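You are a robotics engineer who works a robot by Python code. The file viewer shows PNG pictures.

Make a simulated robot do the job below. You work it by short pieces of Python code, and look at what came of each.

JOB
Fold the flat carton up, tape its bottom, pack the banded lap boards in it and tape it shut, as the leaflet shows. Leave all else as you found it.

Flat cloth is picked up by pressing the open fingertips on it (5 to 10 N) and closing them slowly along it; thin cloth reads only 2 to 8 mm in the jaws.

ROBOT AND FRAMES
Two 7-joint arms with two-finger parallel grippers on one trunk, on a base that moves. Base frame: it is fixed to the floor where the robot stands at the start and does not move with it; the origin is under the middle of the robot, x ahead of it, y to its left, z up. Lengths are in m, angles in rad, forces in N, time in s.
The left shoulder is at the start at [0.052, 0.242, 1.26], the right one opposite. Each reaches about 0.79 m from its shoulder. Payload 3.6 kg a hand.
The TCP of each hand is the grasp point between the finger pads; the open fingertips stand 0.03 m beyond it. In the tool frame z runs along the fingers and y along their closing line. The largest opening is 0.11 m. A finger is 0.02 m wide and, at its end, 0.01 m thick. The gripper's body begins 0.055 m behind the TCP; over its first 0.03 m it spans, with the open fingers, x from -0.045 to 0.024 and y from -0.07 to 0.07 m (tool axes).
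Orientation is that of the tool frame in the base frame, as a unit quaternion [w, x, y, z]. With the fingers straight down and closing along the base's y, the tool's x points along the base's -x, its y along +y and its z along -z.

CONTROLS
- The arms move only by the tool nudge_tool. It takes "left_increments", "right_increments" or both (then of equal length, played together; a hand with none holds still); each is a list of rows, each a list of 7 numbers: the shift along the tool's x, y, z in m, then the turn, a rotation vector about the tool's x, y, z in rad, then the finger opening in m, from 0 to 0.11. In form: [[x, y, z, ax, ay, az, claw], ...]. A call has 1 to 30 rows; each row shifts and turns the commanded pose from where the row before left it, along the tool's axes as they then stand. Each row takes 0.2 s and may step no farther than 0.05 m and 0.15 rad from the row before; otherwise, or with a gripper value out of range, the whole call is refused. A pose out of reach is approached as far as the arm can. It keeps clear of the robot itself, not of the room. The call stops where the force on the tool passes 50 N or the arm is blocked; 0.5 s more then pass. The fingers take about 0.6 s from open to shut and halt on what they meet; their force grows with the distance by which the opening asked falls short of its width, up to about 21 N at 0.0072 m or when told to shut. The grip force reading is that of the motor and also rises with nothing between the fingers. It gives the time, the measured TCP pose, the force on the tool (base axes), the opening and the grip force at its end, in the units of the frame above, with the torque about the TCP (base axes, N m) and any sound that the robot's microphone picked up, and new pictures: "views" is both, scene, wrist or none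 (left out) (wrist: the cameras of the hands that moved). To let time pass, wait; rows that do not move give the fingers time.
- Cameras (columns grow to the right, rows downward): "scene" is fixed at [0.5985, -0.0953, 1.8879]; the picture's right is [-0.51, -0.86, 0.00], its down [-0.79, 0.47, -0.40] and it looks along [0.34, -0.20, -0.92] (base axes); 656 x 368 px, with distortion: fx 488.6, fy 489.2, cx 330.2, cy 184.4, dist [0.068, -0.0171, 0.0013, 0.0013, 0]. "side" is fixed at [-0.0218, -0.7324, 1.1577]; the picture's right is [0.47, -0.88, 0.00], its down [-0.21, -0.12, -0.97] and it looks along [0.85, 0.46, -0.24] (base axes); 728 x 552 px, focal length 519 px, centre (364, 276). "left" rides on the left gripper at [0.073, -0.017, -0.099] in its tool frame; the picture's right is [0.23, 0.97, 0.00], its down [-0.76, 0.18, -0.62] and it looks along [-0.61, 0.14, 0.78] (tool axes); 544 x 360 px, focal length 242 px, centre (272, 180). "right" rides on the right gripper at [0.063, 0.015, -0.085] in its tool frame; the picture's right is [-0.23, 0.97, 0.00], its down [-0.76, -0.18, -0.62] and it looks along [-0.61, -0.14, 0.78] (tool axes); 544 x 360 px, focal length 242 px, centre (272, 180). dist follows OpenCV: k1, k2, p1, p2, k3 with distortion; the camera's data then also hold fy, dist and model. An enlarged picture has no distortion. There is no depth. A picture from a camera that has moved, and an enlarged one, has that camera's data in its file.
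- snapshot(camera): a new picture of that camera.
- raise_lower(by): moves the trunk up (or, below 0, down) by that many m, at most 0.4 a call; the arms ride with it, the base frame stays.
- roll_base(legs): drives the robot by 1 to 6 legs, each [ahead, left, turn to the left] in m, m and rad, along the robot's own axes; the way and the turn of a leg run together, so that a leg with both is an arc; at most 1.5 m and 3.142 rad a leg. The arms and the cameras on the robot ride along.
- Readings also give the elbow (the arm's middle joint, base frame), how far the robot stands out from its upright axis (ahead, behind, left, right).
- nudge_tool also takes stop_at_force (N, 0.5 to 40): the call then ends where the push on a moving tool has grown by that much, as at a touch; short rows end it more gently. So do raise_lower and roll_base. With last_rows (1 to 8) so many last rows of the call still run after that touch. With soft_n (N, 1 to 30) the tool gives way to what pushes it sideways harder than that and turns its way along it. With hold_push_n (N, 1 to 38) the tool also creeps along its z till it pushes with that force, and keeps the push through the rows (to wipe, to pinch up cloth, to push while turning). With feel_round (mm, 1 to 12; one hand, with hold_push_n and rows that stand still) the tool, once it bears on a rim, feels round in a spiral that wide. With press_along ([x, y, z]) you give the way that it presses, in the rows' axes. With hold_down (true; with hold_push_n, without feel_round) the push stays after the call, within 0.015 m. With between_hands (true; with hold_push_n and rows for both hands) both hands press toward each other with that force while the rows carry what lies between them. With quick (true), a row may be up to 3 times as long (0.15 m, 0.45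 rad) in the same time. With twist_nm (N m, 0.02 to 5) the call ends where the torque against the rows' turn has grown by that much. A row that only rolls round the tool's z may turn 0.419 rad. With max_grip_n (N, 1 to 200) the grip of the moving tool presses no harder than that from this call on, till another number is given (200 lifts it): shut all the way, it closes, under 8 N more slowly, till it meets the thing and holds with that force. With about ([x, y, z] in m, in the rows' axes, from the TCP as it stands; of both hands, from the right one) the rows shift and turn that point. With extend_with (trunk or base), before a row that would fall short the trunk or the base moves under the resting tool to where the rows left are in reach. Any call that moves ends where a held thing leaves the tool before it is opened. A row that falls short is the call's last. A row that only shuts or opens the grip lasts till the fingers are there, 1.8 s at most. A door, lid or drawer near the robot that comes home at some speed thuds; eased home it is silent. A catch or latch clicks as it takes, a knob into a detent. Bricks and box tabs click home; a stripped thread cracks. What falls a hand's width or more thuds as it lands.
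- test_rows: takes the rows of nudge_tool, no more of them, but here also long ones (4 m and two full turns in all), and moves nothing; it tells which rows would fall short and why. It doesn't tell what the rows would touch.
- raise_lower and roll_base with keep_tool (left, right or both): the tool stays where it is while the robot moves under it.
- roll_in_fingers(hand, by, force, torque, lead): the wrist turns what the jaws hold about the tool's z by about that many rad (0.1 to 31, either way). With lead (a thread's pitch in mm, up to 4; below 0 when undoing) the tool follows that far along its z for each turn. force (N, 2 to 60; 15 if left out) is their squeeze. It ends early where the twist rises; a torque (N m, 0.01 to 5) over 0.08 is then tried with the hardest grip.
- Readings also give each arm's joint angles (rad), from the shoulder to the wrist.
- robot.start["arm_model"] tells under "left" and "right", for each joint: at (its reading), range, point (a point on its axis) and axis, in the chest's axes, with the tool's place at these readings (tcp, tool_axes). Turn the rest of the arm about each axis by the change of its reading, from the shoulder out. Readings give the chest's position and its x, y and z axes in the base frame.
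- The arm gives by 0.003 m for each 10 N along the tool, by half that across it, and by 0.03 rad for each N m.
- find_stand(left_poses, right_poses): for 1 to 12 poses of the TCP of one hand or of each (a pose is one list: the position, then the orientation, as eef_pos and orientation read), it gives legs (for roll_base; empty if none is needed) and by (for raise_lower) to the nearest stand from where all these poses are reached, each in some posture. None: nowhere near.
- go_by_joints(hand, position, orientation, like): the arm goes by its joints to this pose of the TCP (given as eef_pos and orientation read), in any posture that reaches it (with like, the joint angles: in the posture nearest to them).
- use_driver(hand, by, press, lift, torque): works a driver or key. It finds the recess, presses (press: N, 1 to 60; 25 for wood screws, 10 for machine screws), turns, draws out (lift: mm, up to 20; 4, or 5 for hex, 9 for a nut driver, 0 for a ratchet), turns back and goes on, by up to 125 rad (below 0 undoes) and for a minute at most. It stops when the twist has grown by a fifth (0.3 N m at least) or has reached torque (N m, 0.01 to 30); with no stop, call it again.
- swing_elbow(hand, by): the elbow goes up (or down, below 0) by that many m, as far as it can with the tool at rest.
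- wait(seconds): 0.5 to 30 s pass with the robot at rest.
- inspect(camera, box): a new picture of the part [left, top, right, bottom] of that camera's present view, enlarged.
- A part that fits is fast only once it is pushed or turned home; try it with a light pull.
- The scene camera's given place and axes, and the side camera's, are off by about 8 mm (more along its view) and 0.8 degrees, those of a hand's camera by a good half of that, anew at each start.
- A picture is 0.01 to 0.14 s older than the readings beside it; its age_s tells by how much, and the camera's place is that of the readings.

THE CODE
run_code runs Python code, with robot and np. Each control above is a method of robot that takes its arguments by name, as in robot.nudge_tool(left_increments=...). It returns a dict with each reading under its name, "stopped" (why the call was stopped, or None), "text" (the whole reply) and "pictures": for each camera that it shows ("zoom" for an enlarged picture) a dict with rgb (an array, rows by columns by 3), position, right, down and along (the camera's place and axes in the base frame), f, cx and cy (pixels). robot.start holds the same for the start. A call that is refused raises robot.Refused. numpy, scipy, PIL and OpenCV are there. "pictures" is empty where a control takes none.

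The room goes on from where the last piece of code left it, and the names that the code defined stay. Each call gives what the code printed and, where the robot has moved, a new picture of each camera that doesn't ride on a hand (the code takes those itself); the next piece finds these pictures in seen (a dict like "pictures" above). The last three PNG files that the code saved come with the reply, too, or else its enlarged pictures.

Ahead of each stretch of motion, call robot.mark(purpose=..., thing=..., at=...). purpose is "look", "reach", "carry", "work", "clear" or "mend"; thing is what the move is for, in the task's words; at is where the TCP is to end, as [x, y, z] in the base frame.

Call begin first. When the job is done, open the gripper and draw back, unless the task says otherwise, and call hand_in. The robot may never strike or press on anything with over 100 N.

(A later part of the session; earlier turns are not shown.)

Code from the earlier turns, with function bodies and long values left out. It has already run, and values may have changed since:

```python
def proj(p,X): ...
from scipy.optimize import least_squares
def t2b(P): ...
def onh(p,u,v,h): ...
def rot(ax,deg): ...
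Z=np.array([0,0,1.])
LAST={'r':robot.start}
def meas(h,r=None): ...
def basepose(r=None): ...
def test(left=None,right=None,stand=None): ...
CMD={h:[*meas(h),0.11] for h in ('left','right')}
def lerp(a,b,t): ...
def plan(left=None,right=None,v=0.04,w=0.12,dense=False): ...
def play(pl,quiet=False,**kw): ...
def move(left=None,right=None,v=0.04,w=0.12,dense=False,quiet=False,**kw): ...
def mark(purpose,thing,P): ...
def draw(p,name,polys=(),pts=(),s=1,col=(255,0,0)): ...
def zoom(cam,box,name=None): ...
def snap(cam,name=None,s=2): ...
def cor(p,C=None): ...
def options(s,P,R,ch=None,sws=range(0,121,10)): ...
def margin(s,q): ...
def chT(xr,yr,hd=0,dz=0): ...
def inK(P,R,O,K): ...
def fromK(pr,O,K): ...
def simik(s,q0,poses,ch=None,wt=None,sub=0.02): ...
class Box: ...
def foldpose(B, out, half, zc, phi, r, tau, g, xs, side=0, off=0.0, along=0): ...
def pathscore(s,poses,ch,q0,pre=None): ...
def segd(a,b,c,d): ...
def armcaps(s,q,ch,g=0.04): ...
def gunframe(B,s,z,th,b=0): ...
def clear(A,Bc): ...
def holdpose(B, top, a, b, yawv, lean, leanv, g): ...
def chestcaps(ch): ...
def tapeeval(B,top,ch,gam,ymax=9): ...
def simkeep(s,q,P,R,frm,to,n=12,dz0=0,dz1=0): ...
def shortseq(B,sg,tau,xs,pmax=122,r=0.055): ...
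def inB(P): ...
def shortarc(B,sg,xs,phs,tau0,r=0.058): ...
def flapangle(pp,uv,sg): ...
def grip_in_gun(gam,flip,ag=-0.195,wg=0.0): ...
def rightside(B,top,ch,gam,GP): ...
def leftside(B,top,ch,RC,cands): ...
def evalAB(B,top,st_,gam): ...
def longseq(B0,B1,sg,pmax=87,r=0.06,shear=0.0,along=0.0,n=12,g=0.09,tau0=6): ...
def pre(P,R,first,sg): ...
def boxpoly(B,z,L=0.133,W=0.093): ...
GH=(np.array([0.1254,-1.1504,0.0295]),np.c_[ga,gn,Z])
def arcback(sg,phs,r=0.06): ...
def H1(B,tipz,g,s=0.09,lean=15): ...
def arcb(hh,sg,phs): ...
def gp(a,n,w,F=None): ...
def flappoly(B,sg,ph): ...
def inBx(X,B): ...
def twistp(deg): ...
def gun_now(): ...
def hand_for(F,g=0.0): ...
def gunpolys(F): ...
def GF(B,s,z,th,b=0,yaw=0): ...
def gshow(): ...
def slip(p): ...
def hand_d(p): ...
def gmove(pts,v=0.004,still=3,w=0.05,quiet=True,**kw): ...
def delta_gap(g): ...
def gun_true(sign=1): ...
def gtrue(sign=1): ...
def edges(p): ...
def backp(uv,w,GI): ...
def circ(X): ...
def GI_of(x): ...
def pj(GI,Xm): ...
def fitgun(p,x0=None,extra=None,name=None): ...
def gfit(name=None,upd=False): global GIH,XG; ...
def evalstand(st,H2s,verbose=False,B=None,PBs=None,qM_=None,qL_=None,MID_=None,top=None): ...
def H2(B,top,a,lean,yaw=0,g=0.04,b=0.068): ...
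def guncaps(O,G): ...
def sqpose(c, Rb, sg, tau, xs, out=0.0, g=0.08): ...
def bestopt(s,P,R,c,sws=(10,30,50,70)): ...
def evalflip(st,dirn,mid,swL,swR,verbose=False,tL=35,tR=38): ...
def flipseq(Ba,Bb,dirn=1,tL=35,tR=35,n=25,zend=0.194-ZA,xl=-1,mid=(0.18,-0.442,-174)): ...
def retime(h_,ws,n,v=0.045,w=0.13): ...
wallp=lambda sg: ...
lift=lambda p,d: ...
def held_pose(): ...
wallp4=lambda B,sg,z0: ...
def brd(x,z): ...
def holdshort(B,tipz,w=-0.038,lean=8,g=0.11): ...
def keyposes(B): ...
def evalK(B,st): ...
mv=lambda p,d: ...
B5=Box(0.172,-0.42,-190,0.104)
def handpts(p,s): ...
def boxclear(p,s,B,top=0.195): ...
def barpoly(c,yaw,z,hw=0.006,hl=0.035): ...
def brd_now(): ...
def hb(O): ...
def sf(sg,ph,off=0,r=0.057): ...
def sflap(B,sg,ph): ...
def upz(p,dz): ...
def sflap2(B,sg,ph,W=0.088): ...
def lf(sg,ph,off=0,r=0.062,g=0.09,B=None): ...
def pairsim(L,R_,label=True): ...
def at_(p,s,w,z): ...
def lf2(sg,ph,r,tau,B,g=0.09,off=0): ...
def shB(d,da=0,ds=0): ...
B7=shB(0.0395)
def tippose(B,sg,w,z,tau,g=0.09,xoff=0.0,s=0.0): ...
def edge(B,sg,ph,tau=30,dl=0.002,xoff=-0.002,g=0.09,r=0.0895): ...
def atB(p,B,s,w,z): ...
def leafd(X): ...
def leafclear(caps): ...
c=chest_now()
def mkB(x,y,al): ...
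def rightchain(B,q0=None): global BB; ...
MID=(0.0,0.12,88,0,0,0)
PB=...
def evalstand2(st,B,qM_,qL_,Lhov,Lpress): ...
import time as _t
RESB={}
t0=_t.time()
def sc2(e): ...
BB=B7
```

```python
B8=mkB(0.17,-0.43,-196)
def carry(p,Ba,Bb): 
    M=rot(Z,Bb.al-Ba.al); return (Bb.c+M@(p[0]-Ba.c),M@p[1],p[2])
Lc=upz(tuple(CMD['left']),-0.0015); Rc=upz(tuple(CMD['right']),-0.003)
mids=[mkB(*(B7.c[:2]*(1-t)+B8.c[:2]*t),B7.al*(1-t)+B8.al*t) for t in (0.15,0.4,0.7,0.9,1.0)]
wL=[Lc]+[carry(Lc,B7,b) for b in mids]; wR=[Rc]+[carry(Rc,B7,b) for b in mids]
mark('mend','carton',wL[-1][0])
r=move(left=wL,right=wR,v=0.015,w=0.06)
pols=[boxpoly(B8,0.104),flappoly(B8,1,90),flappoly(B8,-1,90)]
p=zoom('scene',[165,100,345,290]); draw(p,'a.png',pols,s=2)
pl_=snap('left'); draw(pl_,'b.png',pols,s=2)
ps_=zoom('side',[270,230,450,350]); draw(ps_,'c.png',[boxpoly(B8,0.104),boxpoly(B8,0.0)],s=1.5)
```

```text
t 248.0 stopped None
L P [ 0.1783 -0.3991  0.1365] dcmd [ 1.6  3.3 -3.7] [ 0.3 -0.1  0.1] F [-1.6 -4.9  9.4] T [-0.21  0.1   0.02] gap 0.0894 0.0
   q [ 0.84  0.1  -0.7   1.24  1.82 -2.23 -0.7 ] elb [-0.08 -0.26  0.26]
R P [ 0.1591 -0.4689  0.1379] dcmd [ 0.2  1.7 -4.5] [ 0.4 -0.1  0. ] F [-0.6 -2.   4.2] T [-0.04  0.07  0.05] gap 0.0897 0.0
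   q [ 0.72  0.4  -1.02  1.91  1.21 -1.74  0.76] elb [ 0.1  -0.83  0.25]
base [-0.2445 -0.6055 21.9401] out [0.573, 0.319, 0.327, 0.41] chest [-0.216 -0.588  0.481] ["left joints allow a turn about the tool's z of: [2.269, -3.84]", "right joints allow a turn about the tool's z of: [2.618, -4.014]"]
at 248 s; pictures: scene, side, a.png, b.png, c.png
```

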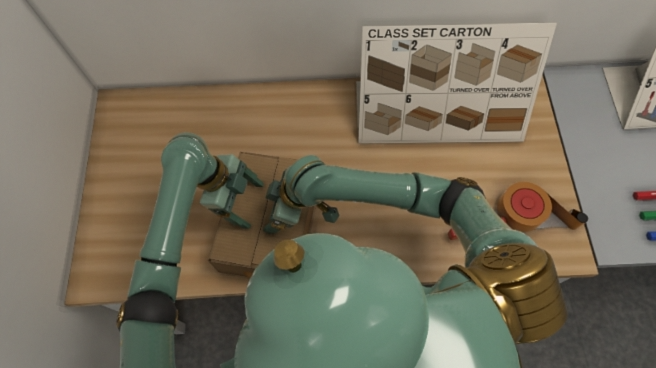

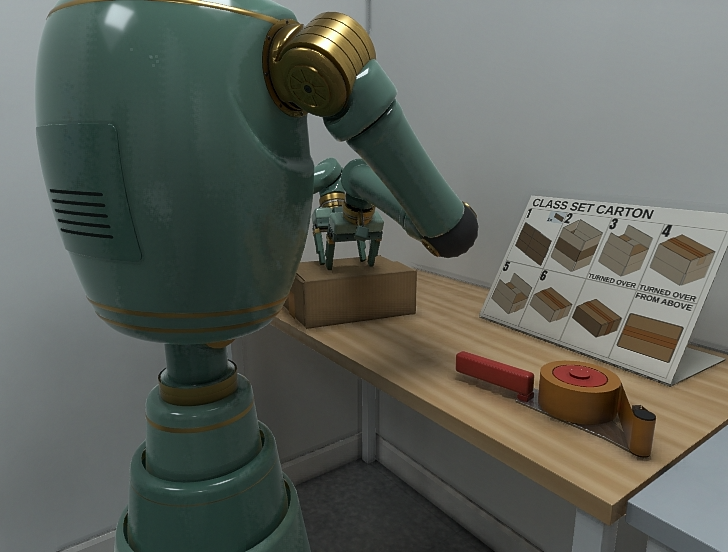

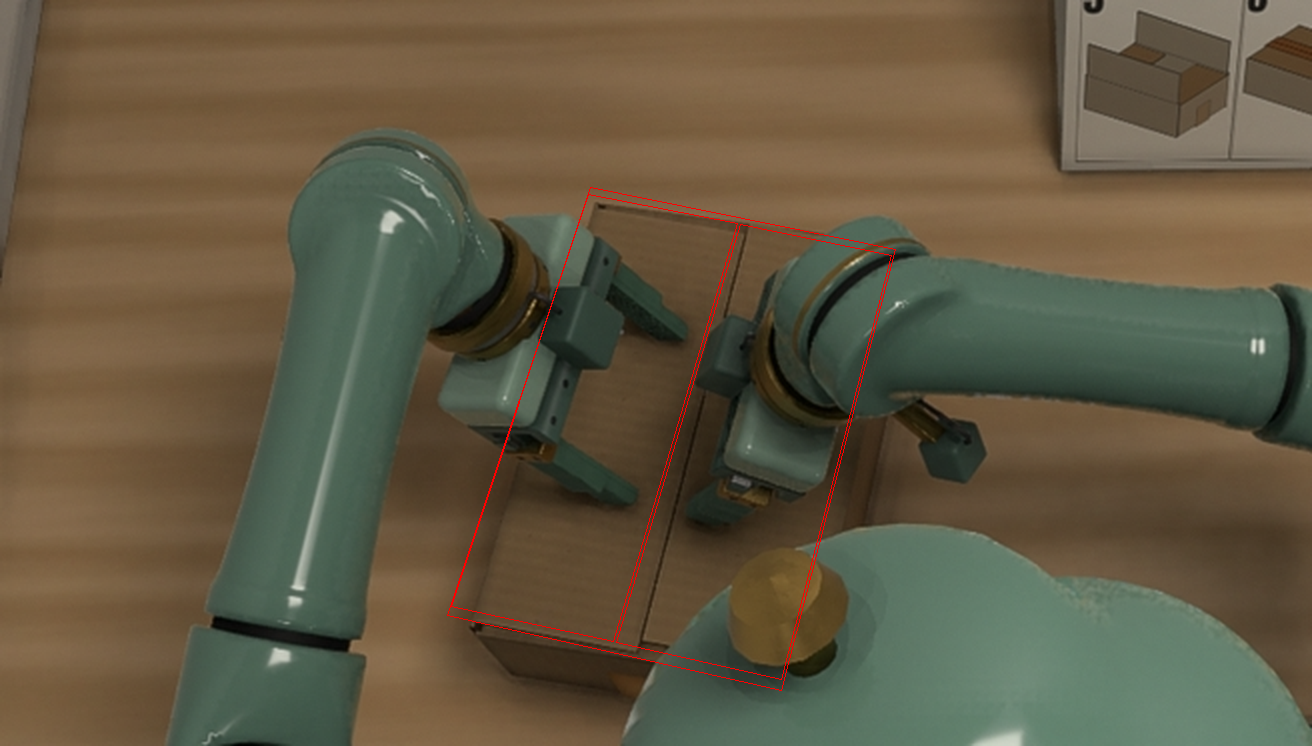

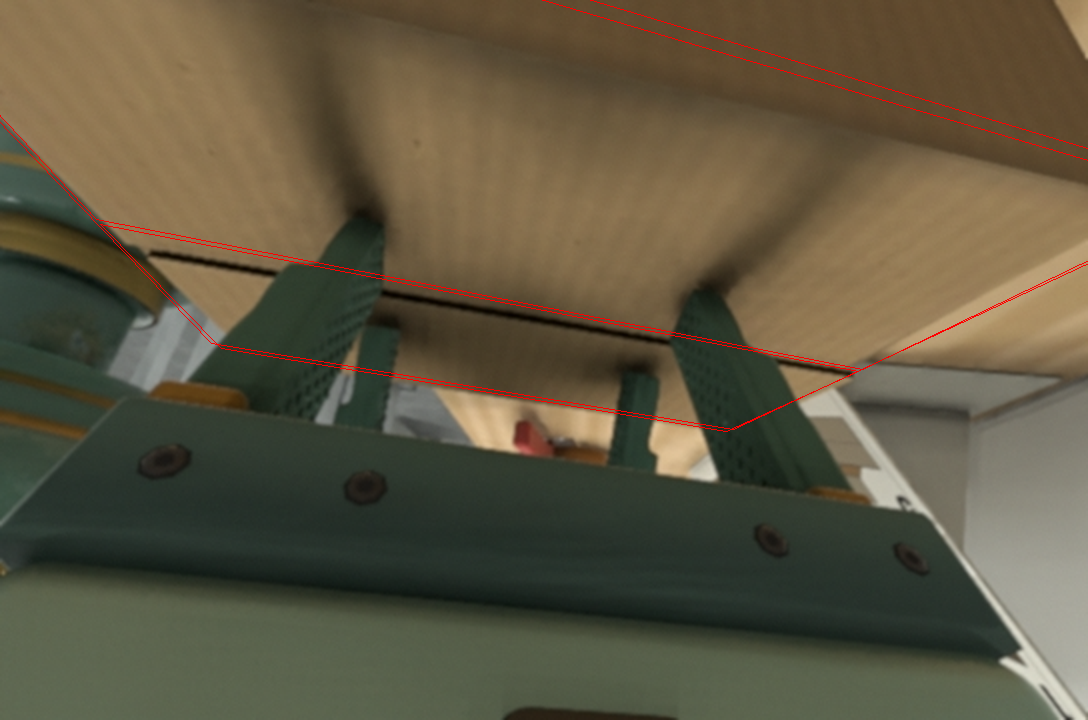

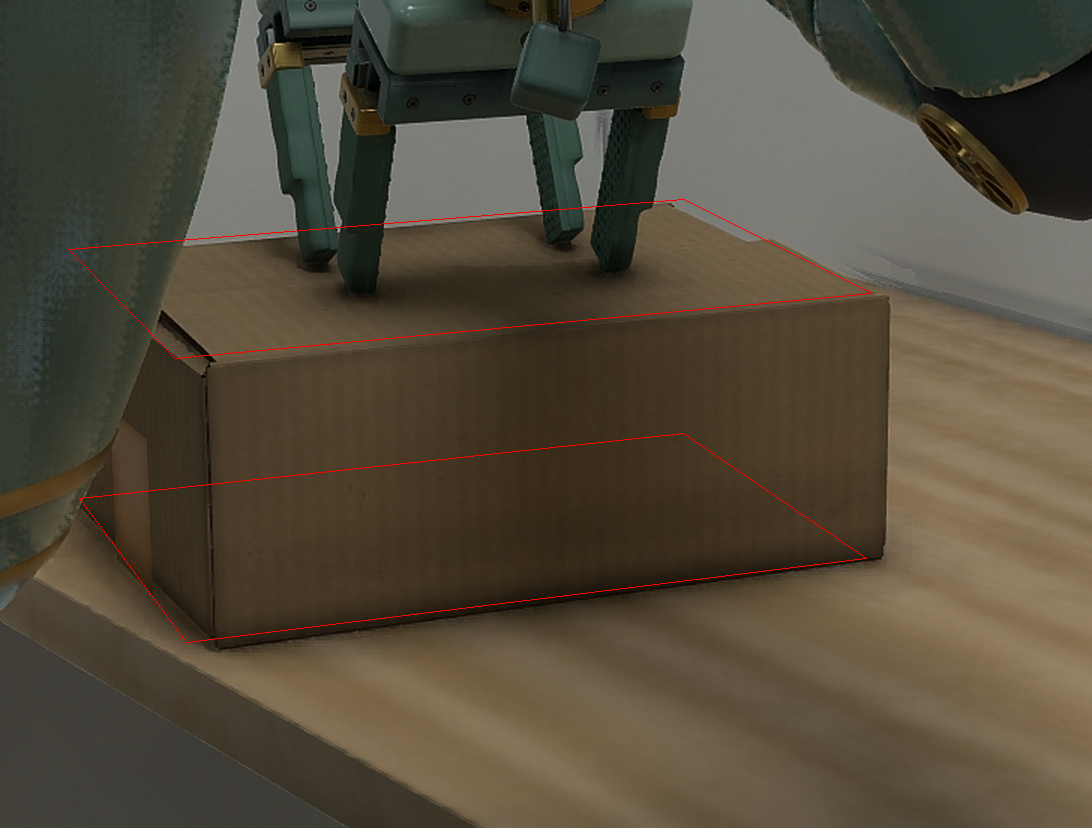

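```python
def boxpt(x,s,w,z):
    B=mkB(x[0],x[1],x[2]); return B.P(s+w*np.tan(np.radians(x[3])),w,z)
obsv=[(p,2,(597,203),(-0.131,0.091,0.102)),(p,2,(746,226),(None,0,0.1055)),(p,2,(472,628),(0.131,0.091,0.102)),(p,2,(640,648),(None,0,0.1055)),
      (ps_,1.5,(217,650),(0.131,-0.091,0.0)),(ps_,1.5,(882,558),(-0.131,-0.091,0.0)),(ps_,1.5,(889,297),(-0.131,-0.091,0.104)),(ps_,1.5,(207,372),(0.131,-0.091,0.101))]
def resb(x):
    out=[]
    for k,(pic,sc,uv,(s,w,z)) in enumerate(obsv):
        if s is None: s=x[4] if k==1 else x[5]
        out+=list(proj(cor(pic),t2b(boxpt(x,s,w,z)))*sc-np.array(uv))
    return np.array(out)
sol=least_squares(resb,[0.17,-0.435,-194,0,-0.128,0.128],x_scale=[.001,.001,.3,.3,.001,.001]); print(sol.x,np.round(sol.fun,1))
XB=sol.x
print('seam',onh(p,(746/2,226/2),0.1055) if True else '',onh(p,(640/2,648/2),0.1055))
```

```text
[   0.1682   -0.4386 -194.2905    2.1959   -0.1276    0.1284] [ 1.5  0.   1.6  0.4  0.9  0.6 -1.8 -0.5  0.9 -0.7 -0.7  0.7 -2.4 -2.9  1.5  0.1]
Traceback (most recent call last):
  File "code185", line 13, in <module>
    print('seam',onh(p,(746/2,226/2),0.1055) if True else '',onh(p,(640/2,648/2),0.1055))
                 ~~~^^^^^^^^^^^^^^^^^^^^^^^^
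TypeError: onh() missing 1 required positional argument: 'h'
at 248 s; pictures: none, as the robot has not moved
```

```python
B9=mkB(0.1682,-0.4386,-194.3); BB=B9; TOP=0.1055
def lfB(sg,ph,r,tau): return lf2(sg,ph,r,tau,B9)
Lb=[lfB(1,78,0.067,27),lfB(1,62,0.066,25),lfB(1,48,0.065,22)]
Hh=H1(B9,0.178,0.083)
Lm=[atB(lerp(Lb[-1],Hh,0.12),B9,0.012,0.05,0.208),atB(lerp(Lb[-1],Hh,0.5),B9,0.055,0.026,0.216),Hh]
Ld=[H1(B9,z_,g_) for z_,g_ in ((0.160,0.083),(0.148,0.079),(0.140,0.068),(0.130,0.057),(0.119,0.050),(0.108,0.046),(0.101,0.046))]
pa=plan(left=Lb+Lm,v=0.03,w=0.135,dense=True)['left']
for q in pa: q=(q[0],q[1],q[2])
pa=[(q[0],q[1],0.09 if i<6 else 0.083) for i,q in enumerate(pa)]
pL=pa+Ld
gg=grip_in_gun(0,-1,-0.184,0.0058); Pg,Rg=fromK(gg,*GH)
Rb=[lfB(-1,78,0.064,24),lfB(-1,62,0.064,22),lfB(-1,48,0.064,19)]
G1=(Pg+0.085*Z,Rg,0.046)
wR=Rb+[atB(lerp(Rb[-1],G1,0.15),B9,0,-0.085,0.208),(np.array([0.14,-0.66,0.21]),*lerp(Rb[-1],G1,0.5)[1:]),(np.array([0.128,-0.85,0.175]),*lerp(Rb[-1],G1,0.9)[1:]),(Pg+[0,0.02,0.105],Rg,0.046),(Pg+0.07*Z,Rg,0.046),(Pg,Rg,0.046)]
pR=retime('right',wR,len(pL),v=[0.022,0.022,0.022,0.04,0.048,0.048,0.048,0.035,0.025])
print(len(pL),len(pR),Pg)
while len(pL)<len(pR): pL.append(pL[-1])
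o=pairsim(pL,pR)
print([round(float(min(X[2] for X,_ in handpts(l,'left')[:4])),3) for l in pL])
```

```text
21 21 [ 0.1247 -0.9641  0.0353]
L [ 0.179 -0.396  0.16 ] [ 0.87  0.12 -0.72  1.31  1.87 -2.27 -0.59] m0.53 e0.000 ely -0.25 | R [ 0.158 -0.477  0.148] [ 0.73  0.42 -1.01  1.94  1.26 -1.77  0.75] m0.57 e0.000 cl 0.041 f2-f1 ch 0.173 0.141
L [ 0.181 -0.384  0.183] [ 0.93  0.16 -0.75  1.36  1.92 -2.32 -0.49] m0.54 e0.000 ely -0.24 | R [ 0.157 -0.483  0.164] [ 0.78  0.43 -1.02  1.97  1.35 -1.86  0.82] m0.54 e0.000 cl 0.063 f2-f1 ch 0.186 0.141
L [ 0.172 -0.386  0.202] [ 0.93  0.21 -0.78  1.49  1.95 -2.3  -0.29] m0.56 e0.000 ely -0.22 | R [ 0.155 -0.492  0.178] [ 0.83  0.44 -1.03  2.    1.45 -1.95  0.91] m0.51 e0.000 cl 0.064 f2-f1 ch 0.197 0.140
L [ 0.162 -0.389  0.209] [ 0.92  0.26 -0.8   1.59  1.94 -2.27 -0.13] m0.60 e0.000 ely -0.21 | R [ 0.15  -0.512  0.199] [ 0.88  0.49 -1.04  2.07  1.59 -2.04  0.96] m0.44 e0.000 cl 0.074 f2-f1 ch 0.202 0.137
L [ 0.151 -0.392  0.211] [ 0.9   0.29 -0.81  1.68  1.9  -2.23  0.02] m0.63 e0.000 ely -0.21 | R [ 0.146 -0.543  0.208] [ 0.9   0.58 -1.03  2.15  1.69 -2.08  0.97] m0.36 e0.000 cl 0.098 f2-f1 ch 0.202 0.137
L [ 0.141 -0.395  0.213] [ 0.88  0.32 -0.83  1.77  1.87 -2.2   0.18] m0.66 e0.000 ely -0.20 | R [ 0.144 -0.58   0.209] [ 0.88  0.69 -1.01  2.23  1.74 -2.08  0.92] m0.28 e0.000 cl 0.130 f2-f1 ch 0.200 0.140
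L [ 0.131 -0.397  0.214] [ 0.87  0.35 -0.85  1.85  1.83 -2.18  0.34] m0.66 e0.000 ely -0.19 | R [ 0.142 -0.618  0.209] [ 0.84  0.81 -0.97  2.3   1.78 -2.07  0.85] m0.21 e0.000 cl 0.163 f2-f1 ch 0.191 0.145
L [ 0.121 -0.4    0.216] [ 0.86  0.38 -0.88  1.92  1.79 -2.17  0.51] m0.59 e0.000 ely -0.19 | R [ 0.14  -0.655  0.21 ] [ 0.8   0.93 -0.93  2.36  1.81 -2.04  0.75] m0.15 e0.000 cl 0.196 f2-f1 ch 0.176 0.150
L [ 0.113 -0.402  0.215] [ 0.86  0.4  -0.9   1.98  1.75 -2.16  0.67] m0.53 e0.000 ely -0.18 | R [ 0.138 -0.692  0.204] [ 0.71  1.05 -0.87  2.4   1.8  -1.98  0.63] m0.11 e0.000 cl 0.225 body-body ch 0.161 0.157
L [ 0.105 -0.405  0.214] [ 0.86  0.41 -0.94  2.03  1.71 -2.17  0.84] m0.48 e0.000 ely -0.18 | R [ 0.136 -0.729  0.197] [ 0.61  1.19 -0.81  2.43  1.76 -1.87  0.47] m0.08 e0.000 cl 0.253 body-body ch 0.146 0.168
L [ 0.097 -0.407  0.213] [ 0.86  0.42 -0.98  2.08  1.68 -2.18  1.02] m0.43 e0.000 ely -0.18 | R [ 0.133 -0.766  0.19 ] [ 0.5   1.33 -0.75  2.44  1.71 -1.73  0.31] m0.07 e0.000 cl 0.280 body-hand ch 0.131 0.181
L [ 0.089 -0.41   0.212] [ 0.87  0.43 -1.02  2.12  1.66 -2.2   1.21] m0.39 e0.000 ely -0.18 | R [ 0.131 -0.803  0.184] [ 0.39  1.5  -0.74  2.44  1.65 -1.53  0.13] m0.07 e0.000 cl 0.306 body-hand ch 0.117 0.194
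L [ 0.081 -0.412  0.211] [ 0.89  0.43 -1.07  2.15  1.65 -2.24  1.4 ] m0.36 e0.000 ely -0.18 | R [ 0.129 -0.84   0.177] [ 0.33  1.65 -0.78  2.43  1.58 -1.33 -0.04] m0.09 e0.000 cl 0.330 wr-up ch 0.104 0.209
L [ 0.073 -0.414  0.21 ] [ 0.91  0.43 -1.12  2.18  1.66 -2.28  1.61] m0.33 e0.000 ely -0.17 | R [ 0.127 -0.875  0.166] [ 0.3   1.77 -0.87  2.39  1.52 -1.13 -0.2 ] m0.13 e0.000 cl 0.320 wr-up ch 0.092 0.227
L [ 0.073 -0.414  0.192] [ 0.85  0.43 -1.11  2.16  1.57 -2.24  1.54] m0.35 e0.000 ely -0.18 | R [ 0.126 -0.911  0.153] [ 0.28  1.84 -0.97  2.33  1.47 -0.97 -0.34] m0.18 e0.000 cl 0.322 wr-up ch 0.092 0.246
L [ 0.073 -0.414  0.18 ] [ 0.81  0.43 -1.11  2.15  1.52 -2.22  1.5 ] m0.37 e0.000 ely -0.18 | R [ 0.125 -0.945  0.139] [ 0.27  1.88 -1.05  2.26  1.44 -0.84 -0.48] m0.26 e0.000 cl 0.324 wr-up ch 0.093 0.266
L [ 0.073 -0.414  0.172] [ 0.79  0.43 -1.11  2.13  1.48 -2.19  1.47] m0.38 e0.000 ely -0.18 | R [ 0.125 -0.958  0.115] [ 0.25  1.83 -1.1   2.18  1.39 -0.79 -0.52] m0.33 e0.000 cl 0.325 wr-up ch 0.093 0.277
L [ 0.073 -0.414  0.162] [ 0.76  0.42 -1.11  2.12  1.44 -2.17  1.43] m0.39 e0.000 ely -0.19 | R [ 0.125 -0.964  0.094] [ 0.24  1.78 -1.12  2.13  1.34 -0.76 -0.52] m0.39 e0.000 cl 0.327 wr-up ch 0.093 0.281
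L [ 0.073 -0.414  0.151] [ 0.74  0.42 -1.11  2.1   1.39 -2.13  1.39] m0.41 e0.000 ely -0.19 | R [ 0.125 -0.964  0.074] [ 0.23  1.72 -1.13  2.08  1.3  -0.76 -0.51] m0.43 e0.000 cl 0.329 wr-up ch 0.093 0.282
L [ 0.073 -0.414  0.14 ] [ 0.71  0.42 -1.11  2.08  1.34 -2.1   1.35] m0.43 e0.000 ely -0.19 | R [ 0.125 -0.964  0.055] [ 0.22  1.66 -1.14  2.03  1.26 -0.76 -0.5 ] m0.48 e0.000 cl 0.332 wr-up ch 0.093 0.283
L [ 0.073 -0.414  0.133] [ 0.7   0.42 -1.11  2.07  1.31 -2.07  1.33] m0.45 e0.000 ely -0.19 | R [ 0.125 -0.964  0.035] [ 0.21  1.6  -1.15  1.97  1.23 -0.75 -0.5 ] m0.54 e0.000 cl 0.334 wr-up ch 0.093 0.284
[0.129, 0.151, 0.17, 0.177, 0.178, 0.18, 0.182, 0.183, 0.182, 0.181, 0.18, 0.179, 0.179, 0.178, 0.16, 0.148, 0.14, 0.13, 0.119, 0.108, 0.101]
at 248 s; pictures: none, as the robot has not moved
```

```python
wR=Rb+[atB(lerp(Rb[-1],G1,0.15),B9,0,-0.092,0.2),(np.array([0.165,-0.63,0.175]),*lerp(Rb[-1],G1,0.45)[1:]),(np.array([0.175,-0.74,0.14]),*lerp(Rb[-1],G1,0.7)[1:]),(np.array([0.16,-0.86,0.122]),*lerp(Rb[-1],G1,0.9)[1:]),(Pg+[0.006,0.02,0.08],Rg,0.046),(Pg+0.06*Z,Rg,0.046),(Pg,Rg,0.046)]
pR=retime('right',wR,len(pL),v=[0.022,0.022,0.022,0.04,0.048,0.048,0.048,0.048,0.035,0.025])
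print(len(pL),len(pR))
oR=simik('right',LAST['r']['right_joint angles'],pR)
for q,o_ in zip(pR,oR):
    print(np.round(q[0],3),round(q[2],3),np.round(o_[0],2),'m %.2f'%margin('right',o_[0]),'elb',np.round(o_[1],2),'leaf %.3f'%leafclear(armcaps('right',o_[0],c,q[2]))[0],'box %.3f'%boxclear(q,'right',B9,0.106))
t=test(left=pL,right=pR)
```

```text
21 21
[ 0.158 -0.476  0.147] 0.09 [ 0.73  0.42 -1.01  1.94  1.25 -1.76  0.75] m 0.58 elb [ 0.11 -0.83  0.25] leaf 0.268 box 0.010
[ 0.157 -0.483  0.162] 0.09 [ 0.77  0.43 -1.02  1.97  1.34 -1.85  0.81] m 0.54 elb [ 0.12 -0.83  0.26] leaf 0.270 box 0.025
[ 0.155 -0.491  0.176] 0.09 [ 0.82  0.44 -1.03  2.    1.44 -1.94  0.89] m 0.52 elb [ 0.12 -0.83  0.27] leaf 0.270 box 0.039
[ 0.15  -0.511  0.191] 0.087 [ 0.86  0.49 -1.03  2.06  1.55 -2.02  0.94] m 0.45 elb [ 0.13 -0.84  0.28] leaf 0.269 box 0.053
[ 0.148 -0.54   0.197] 0.082 [ 0.87  0.57 -1.03  2.13  1.63 -2.05  0.93] m 0.38 elb [ 0.14 -0.87  0.29] leaf 0.260 box 0.060
[ 0.154 -0.575  0.189] 0.077 [ 0.83  0.67 -1.    2.17  1.66 -2.03  0.83] m 0.35 elb [ 0.13 -0.9   0.3 ] leaf 0.239 box 0.060
[ 0.161 -0.609  0.18 ] 0.073 [ 0.78  0.77 -0.96  2.19  1.67 -2.01  0.72] m 0.32 elb [ 0.12 -0.93  0.3 ] leaf 0.220 box 0.069
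[ 0.166 -0.643  0.171] 0.069 [ 0.72  0.86 -0.92  2.21  1.67 -1.97  0.6 ] m 0.31 elb [ 0.11 -0.96  0.31] leaf 0.205 box 0.091
[ 0.169 -0.677  0.16 ] 0.065 [ 0.65  0.96 -0.88  2.22  1.65 -1.9   0.47] m 0.29 elb [ 0.09 -0.98  0.32] leaf 0.196 box 0.117
[ 0.172 -0.712  0.149] 0.062 [ 0.57  1.05 -0.84  2.22  1.63 -1.83  0.33] m 0.30 elb [ 0.08 -1.01  0.33] leaf 0.189 box 0.147
[ 0.174 -0.746  0.139] 0.059 [ 0.49  1.15 -0.8   2.21  1.6  -1.74  0.2 ] m 0.30 elb [ 0.07 -1.03  0.35] leaf 0.184 box 0.173
[ 0.17  -0.781  0.134] 0.056 [ 0.4   1.26 -0.76  2.23  1.57 -1.62  0.08] m 0.29 elb [ 0.05 -1.06  0.38] leaf 0.187 box 0.199
[ 0.165 -0.817  0.128] 0.054 [ 0.32  1.39 -0.75  2.23  1.54 -1.47 -0.05] m 0.29 elb [ 0.04 -1.07  0.41] leaf 0.189 box 0.227
[ 0.161 -0.852  0.123] 0.051 [ 0.24  1.51 -0.76  2.22  1.51 -1.3  -0.17] m 0.30 elb [ 0.03 -1.08  0.44] leaf 0.192 box 0.256
[ 0.151 -0.886  0.12 ] 0.049 [ 0.18  1.64 -0.81  2.21  1.46 -1.11 -0.28] m 0.30 elb [ 0.03 -1.09  0.48] leaf 0.200 box 0.287
[ 0.139 -0.92   0.117] 0.047 [ 0.14  1.75 -0.89  2.21  1.41 -0.93 -0.38] m 0.31 elb [ 0.02 -1.09  0.51] leaf 0.210 box 0.320
[ 0.129 -0.95   0.11 ] 0.046 [ 0.12  1.81 -0.97  2.18  1.37 -0.79 -0.47] m 0.34 elb [ 0.02 -1.09  0.53] leaf 0.217 box 0.348
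[ 0.125 -0.964  0.092] 0.046 [ 0.1   1.78 -1.01  2.12  1.32 -0.73 -0.51] m 0.39 elb [ 0.02 -1.09  0.52] leaf 0.215 box 0.360
[ 0.125 -0.964  0.073] 0.046 [ 0.1   1.72 -1.02  2.08  1.28 -0.74 -0.5 ] m 0.44 elb [ 0.02 -1.09  0.5 ] leaf 0.209 box 0.358
[ 0.125 -0.964  0.054] 0.046 [ 0.09  1.66 -1.02  2.03  1.25 -0.74 -0.49] m 0.49 elb [ 0.02 -1.09  0.48] leaf 0.206 box 0.358
[ 0.125 -0.964  0.035] 0.046 [ 0.08  1.6  -1.02  1.97  1.22 -0.74 -0.5 ] m 0.54 elb [ 0.02 -1.09  0.47] leaf 0.198 box 0.358
every row is in reach
at 248 s; pictures: scene, side
```

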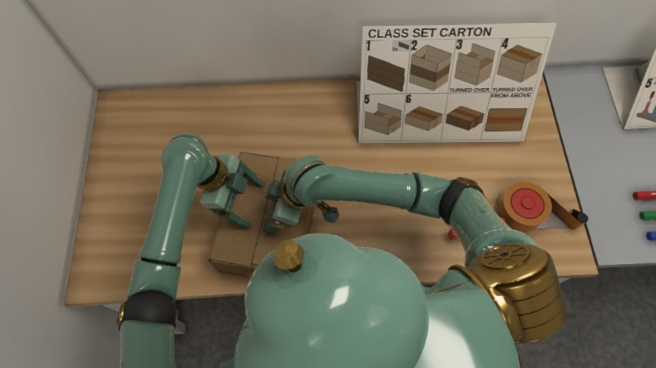

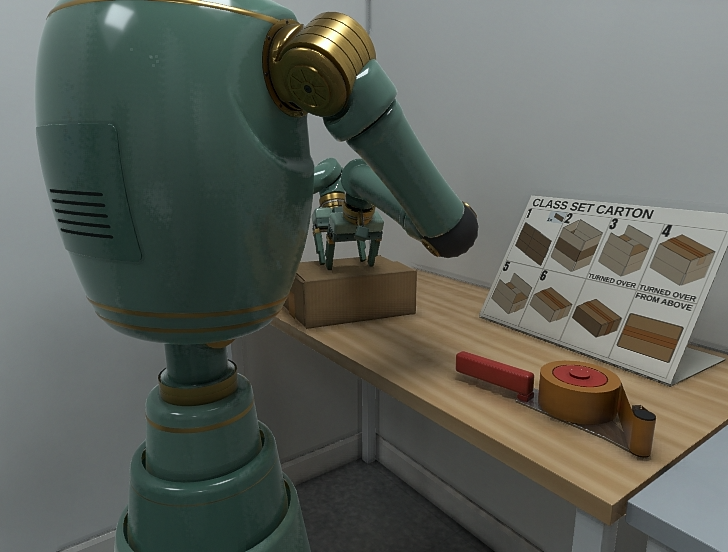

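```python
mark('reach','tape gun; top flaps of the carton with the left hand',Pg)
r=play({'left':pL[:15],'right':pR[:15]})
pols=[boxpoly(B9,0.104),flappoly(B9,1,52),flappoly(B9,-1,52)]
p=zoom('scene',[165,100,345,290]); draw(p,'a.png',pols,s=2)
pl_=snap('left'); draw(pl_,'b.png',pols,s=2)
ps_=zoom('side',[270,200,450,350]); draw(ps_,'c.png',pols,s=1.5)
```

```text
t 251.9 stopped None
L P [ 0.0739 -0.4134  0.1909] dcmd [-0.4 -1.   0.7] [-0.3 -0.1  0.2] F [-1.  -0.7  0.4] T [ 0.   -0.03 -0.03] gap 0.0834 0.1
   q [ 0.86  0.43 -1.12  2.17  1.58 -2.25  1.56] elb [-0.13 -0.18  0.27]
R P [ 0.1518 -0.8872  0.1228] dcmd [-1.   0.9 -2.9] [ 0.  -0.   0.2] F [-0.4  1.6  0.2] T [-0.02 -0.03  0.02] gap 0.0491 0.1
   q [ 0.19  1.66 -0.81  2.22  1.47 -1.1  -0.28] elb [ 0.03 -1.09  0.48]
base [-0.2445 -0.6055 21.9401] out [0.408, 0.319, 0.416, 0.622] chest [-0.215 -0.588  0.482] ["left joints allow a turn about the tool's z of: [4.538, -1.396]", "right joints allow a turn about the tool's z of: [3.142, -2.618]"]
at 252 s; pictures: scene, side, a.png, b.png, c.png
```

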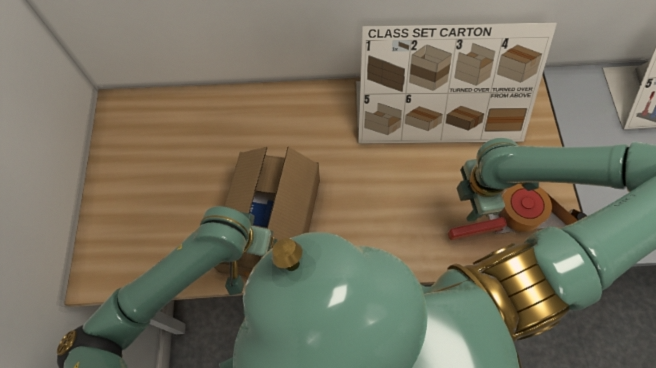

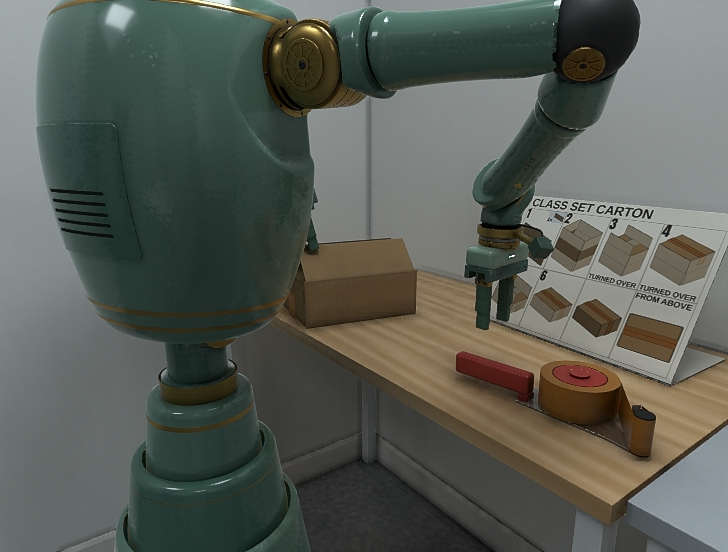

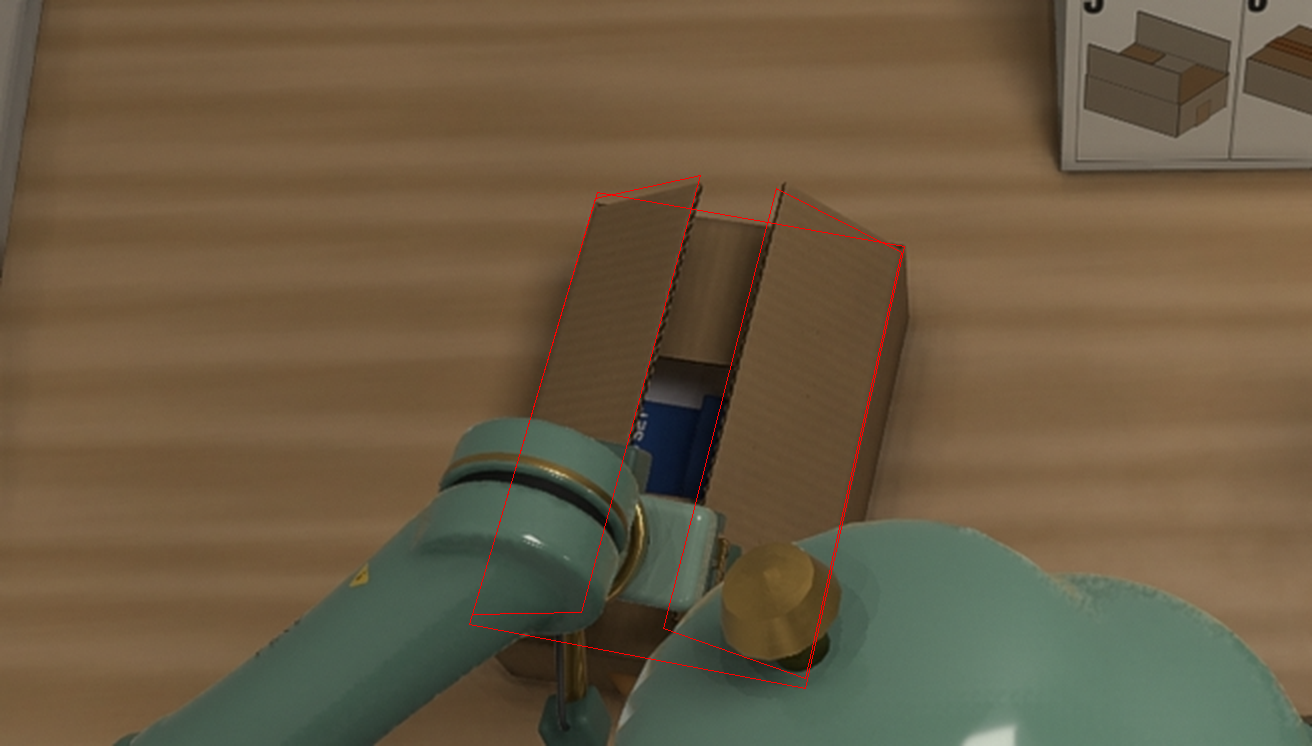

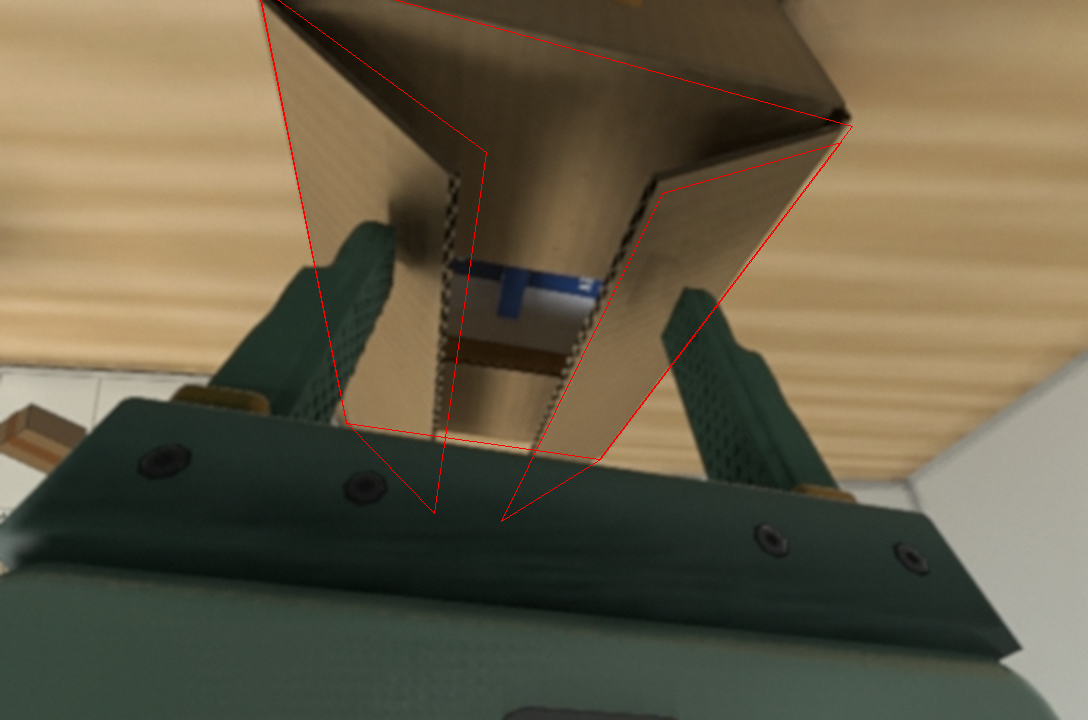

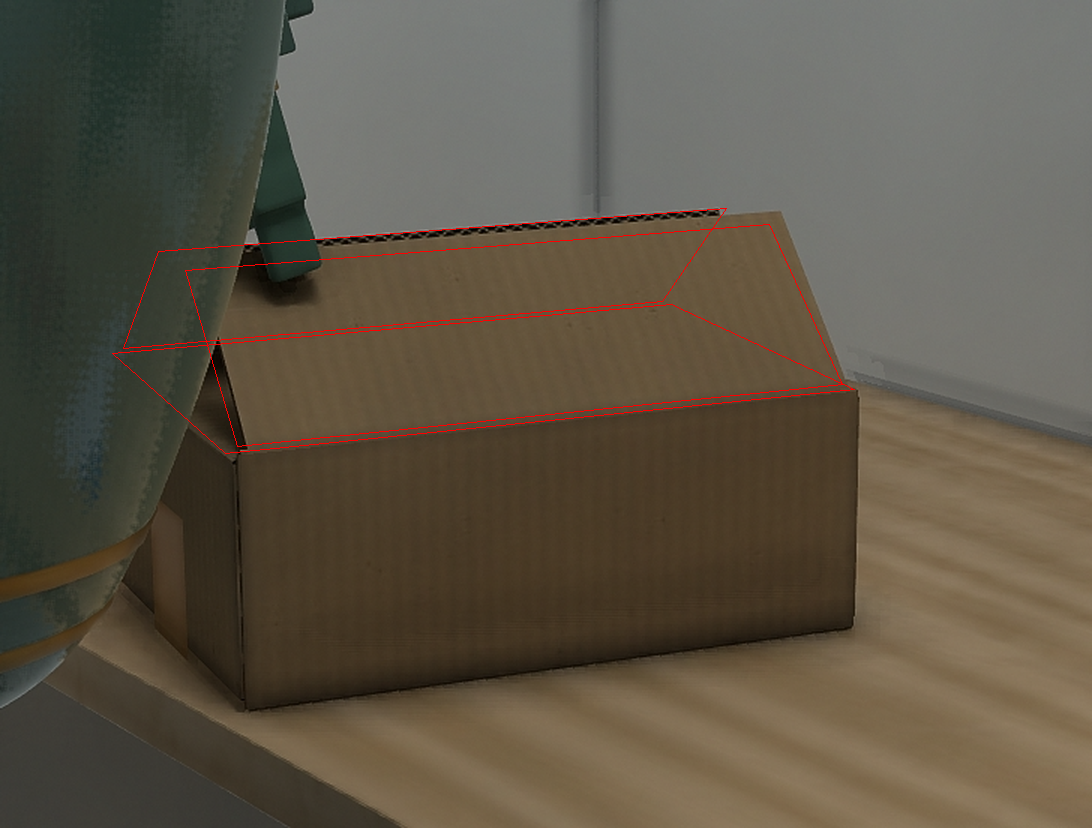

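```python
mark('reach','tape gun; top flaps of the carton with the left hand',Pg)
r=play({'left':pL[15:]+[pL[-1]],'right':pR[15:]+[pR[-1]]})
pols=[boxpoly(B9,0.104),flappoly(B9,1,90),flappoly(B9,-1,90)]
p=zoom('scene',[165,100,345,290]); draw(p,'a.png',pols,s=2)
pr_=snap('right'); draw(pr_,'b.png',gunpolys(GH),s=2)
ps_=zoom('side',[270,230,450,350]); draw(ps_,'c.png',pols,s=1.5)
```

```text
t 254.2 stopped None
L P [ 0.0727 -0.4148  0.136 ] dcmd [ 0.8  0.3 -3.4] [-0.1  0.2  0.1] F [ 1.3  0.6 11.5] T [-0.03  0.02 -0.04] gap 0.0452 0.2
   q [ 0.7   0.42 -1.11  2.08  1.32 -2.09  1.35] elb [-0.16 -0.19  0.25]
R P [ 0.125  -0.9647  0.0401] dcmd [-0.3  0.7 -4.8] [ 0.2 -0.1  0.1] F [ 0.2  0.3 -0.2] T [ 0.01 -0.    0.  ] gap 0.0462 0.0
   q [ 0.08  1.62 -1.03  1.99  1.23 -0.74 -0.49] elb [ 0.02 -1.09  0.47]
base [-0.2445 -0.6055 21.9401] out [0.404, 0.319, 0.415, 0.616] chest [-0.215 -0.588  0.483] ["left joints allow a turn about the tool's z of: [4.538, -2.094]", "right joints allow a turn about the tool's z of: [3.491, -2.443]"]
at 254 s; pictures: scene, side, a.png, b.png, c.png
```

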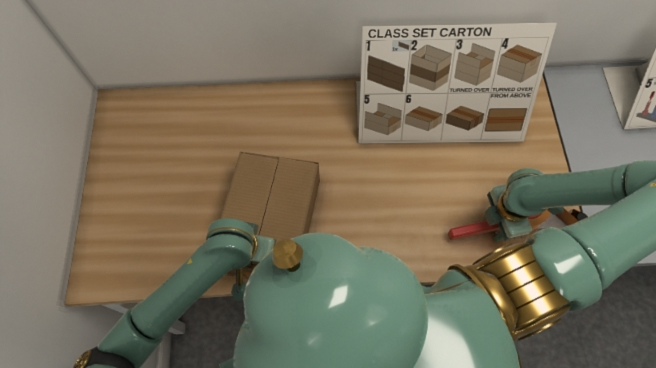

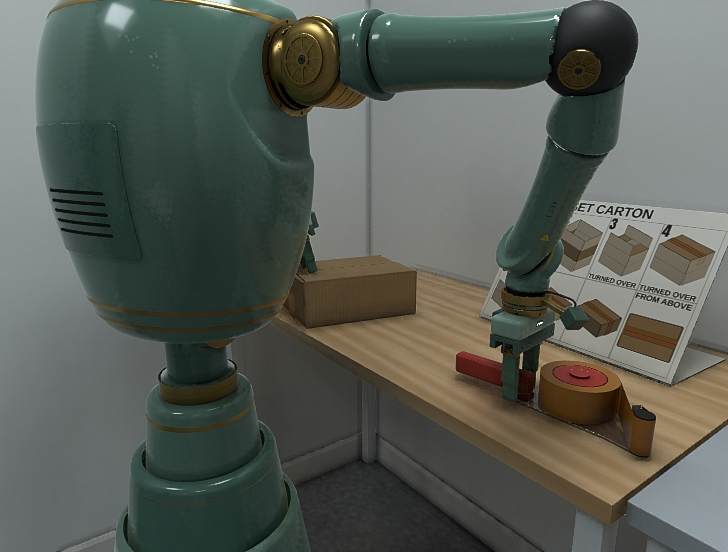

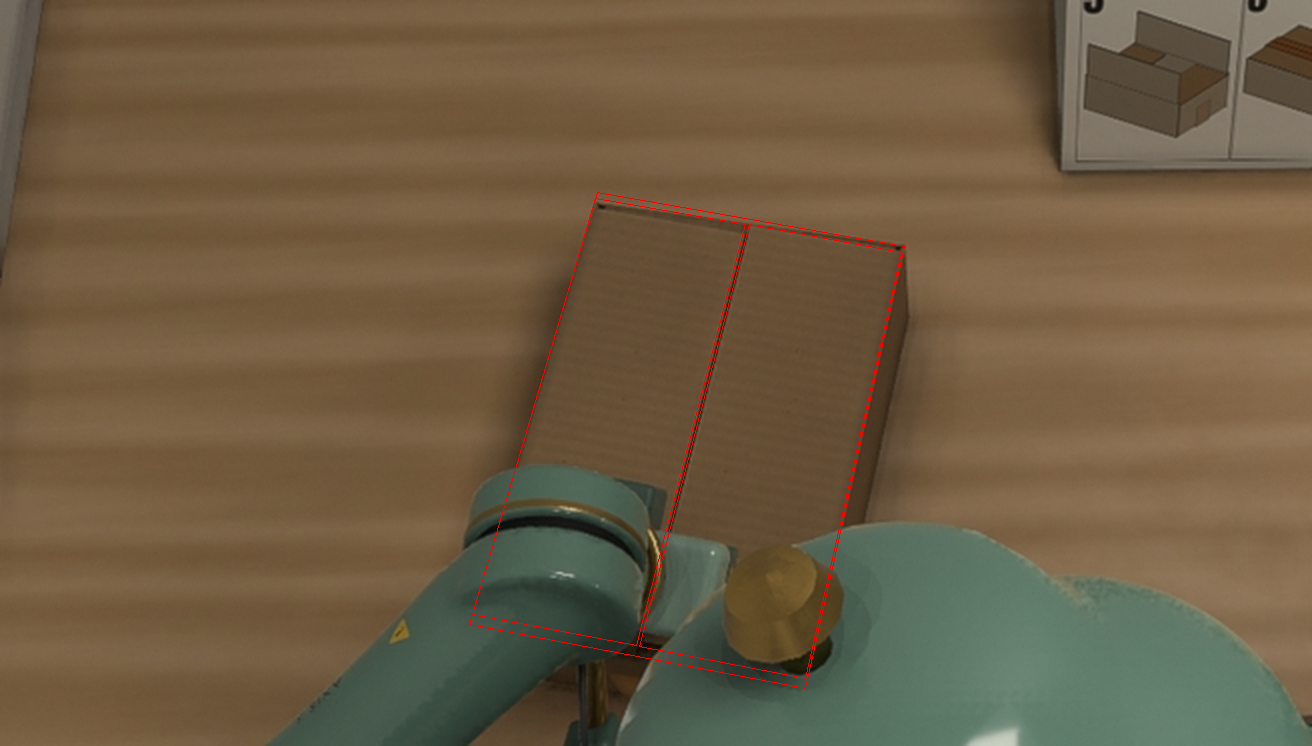

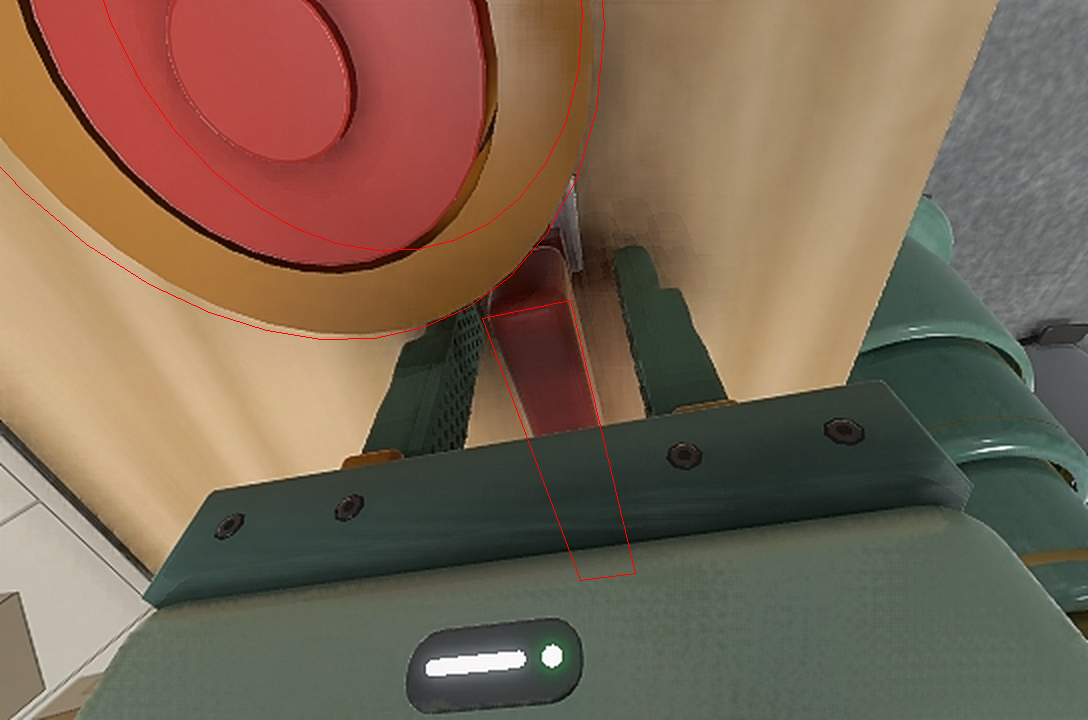

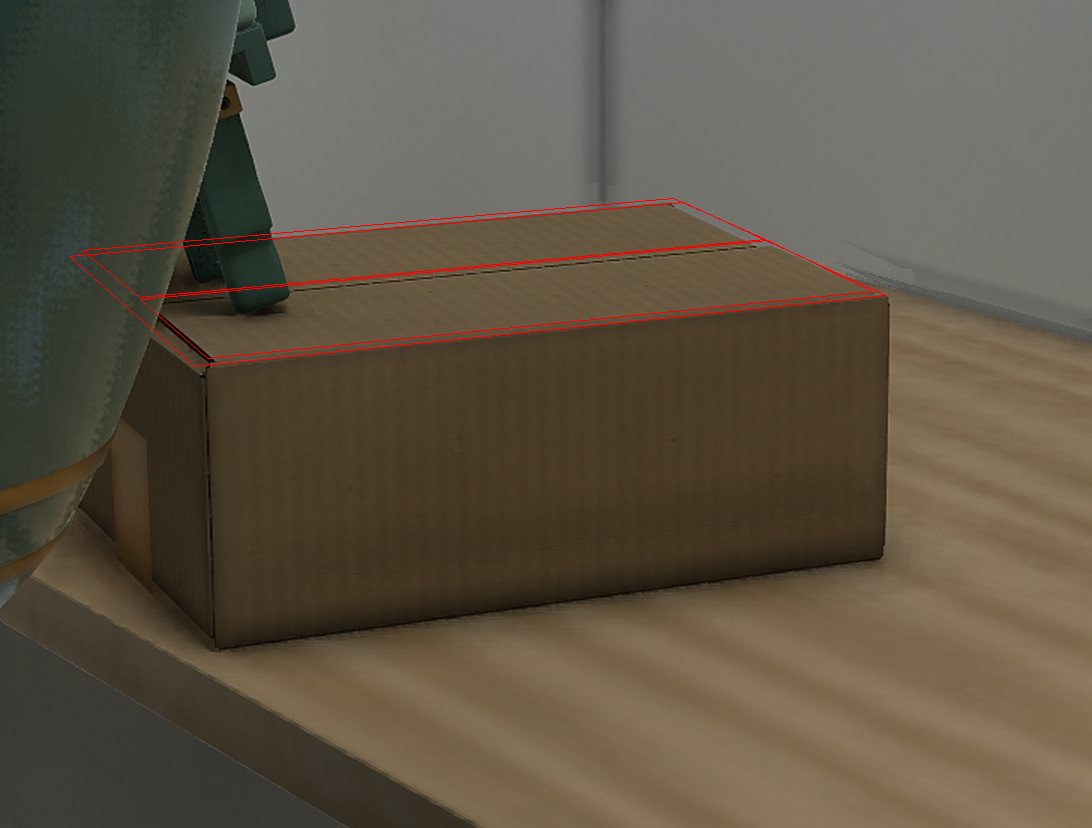

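```python
mark('reach','tape gun',Pg)
g_=(Pg-0.002*Z,Rg,0.0)
r=play({'right':[(Pg-0.002*Z,Rg,0.03),g_,g_,g_]})
print(inK(*GH,*meas('right')))
pr_=snap('right')
for s0 in ([0,-8,3,0],[0,-4,3,0],[0,-12,0,0]):
    x=fitgun(pr_,x0=s0,name='a.png'); print(GI_of(x)[0])
```

```text
t 255.3 stopped None
L P [ 0.0726 -0.4147  0.136 ] dcmd [ 0.8  0.3 -3.4] [-0.1  0.2  0.1] F [ 1.4 -0.3 10.5] T [-0.05 -0.01  0.02] gap 0.0452 0.1
   q [ 0.7   0.42 -1.11  2.08  1.32 -2.09  1.35] elb [-0.16 -0.19  0.25]
R P [ 0.1253 -0.9643  0.0385] dcmd [-0.6  0.2 -5.2] [ 0.2  0.  -0.1] F [-0.3 -0.7  3.6] T [-0.   -0.01  0.11] gap 0.0215 20.8
   q [ 0.09  1.62 -1.03  1.99  1.22 -0.74 -0.49] elb [ 0.02 -1.09  0.47]
base [-0.2445 -0.6055 21.9401] out [0.404, 0.319, 0.415, 0.616] chest [-0.215 -0.587  0.483] ["right joints allow a turn about the tool's z of: [3.491, -2.443]"]
(array([0.1837, 0.0301, 0.0095]), array([[ 1.    ,  0.0014,  0.0028],
       [ 0.0014, -1.    , -0.0004],
       [ 0.0028,  0.0004, -1.    ]]))
delta 0.1 slip x -6.7 z 0.8 roty -0.95  cost 249
[0.1851 0.03   0.0111]
delta 0.1 slip x -6.7 z 0.8 roty -0.95  cost 249
[0.1851 0.03   0.0111]
delta 0.1 slip x -6.7 z 0.8 roty -0.95  cost 249
[0.1851 0.03   0.0111]
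at 255 s; pictures: scene, side, a.png
```

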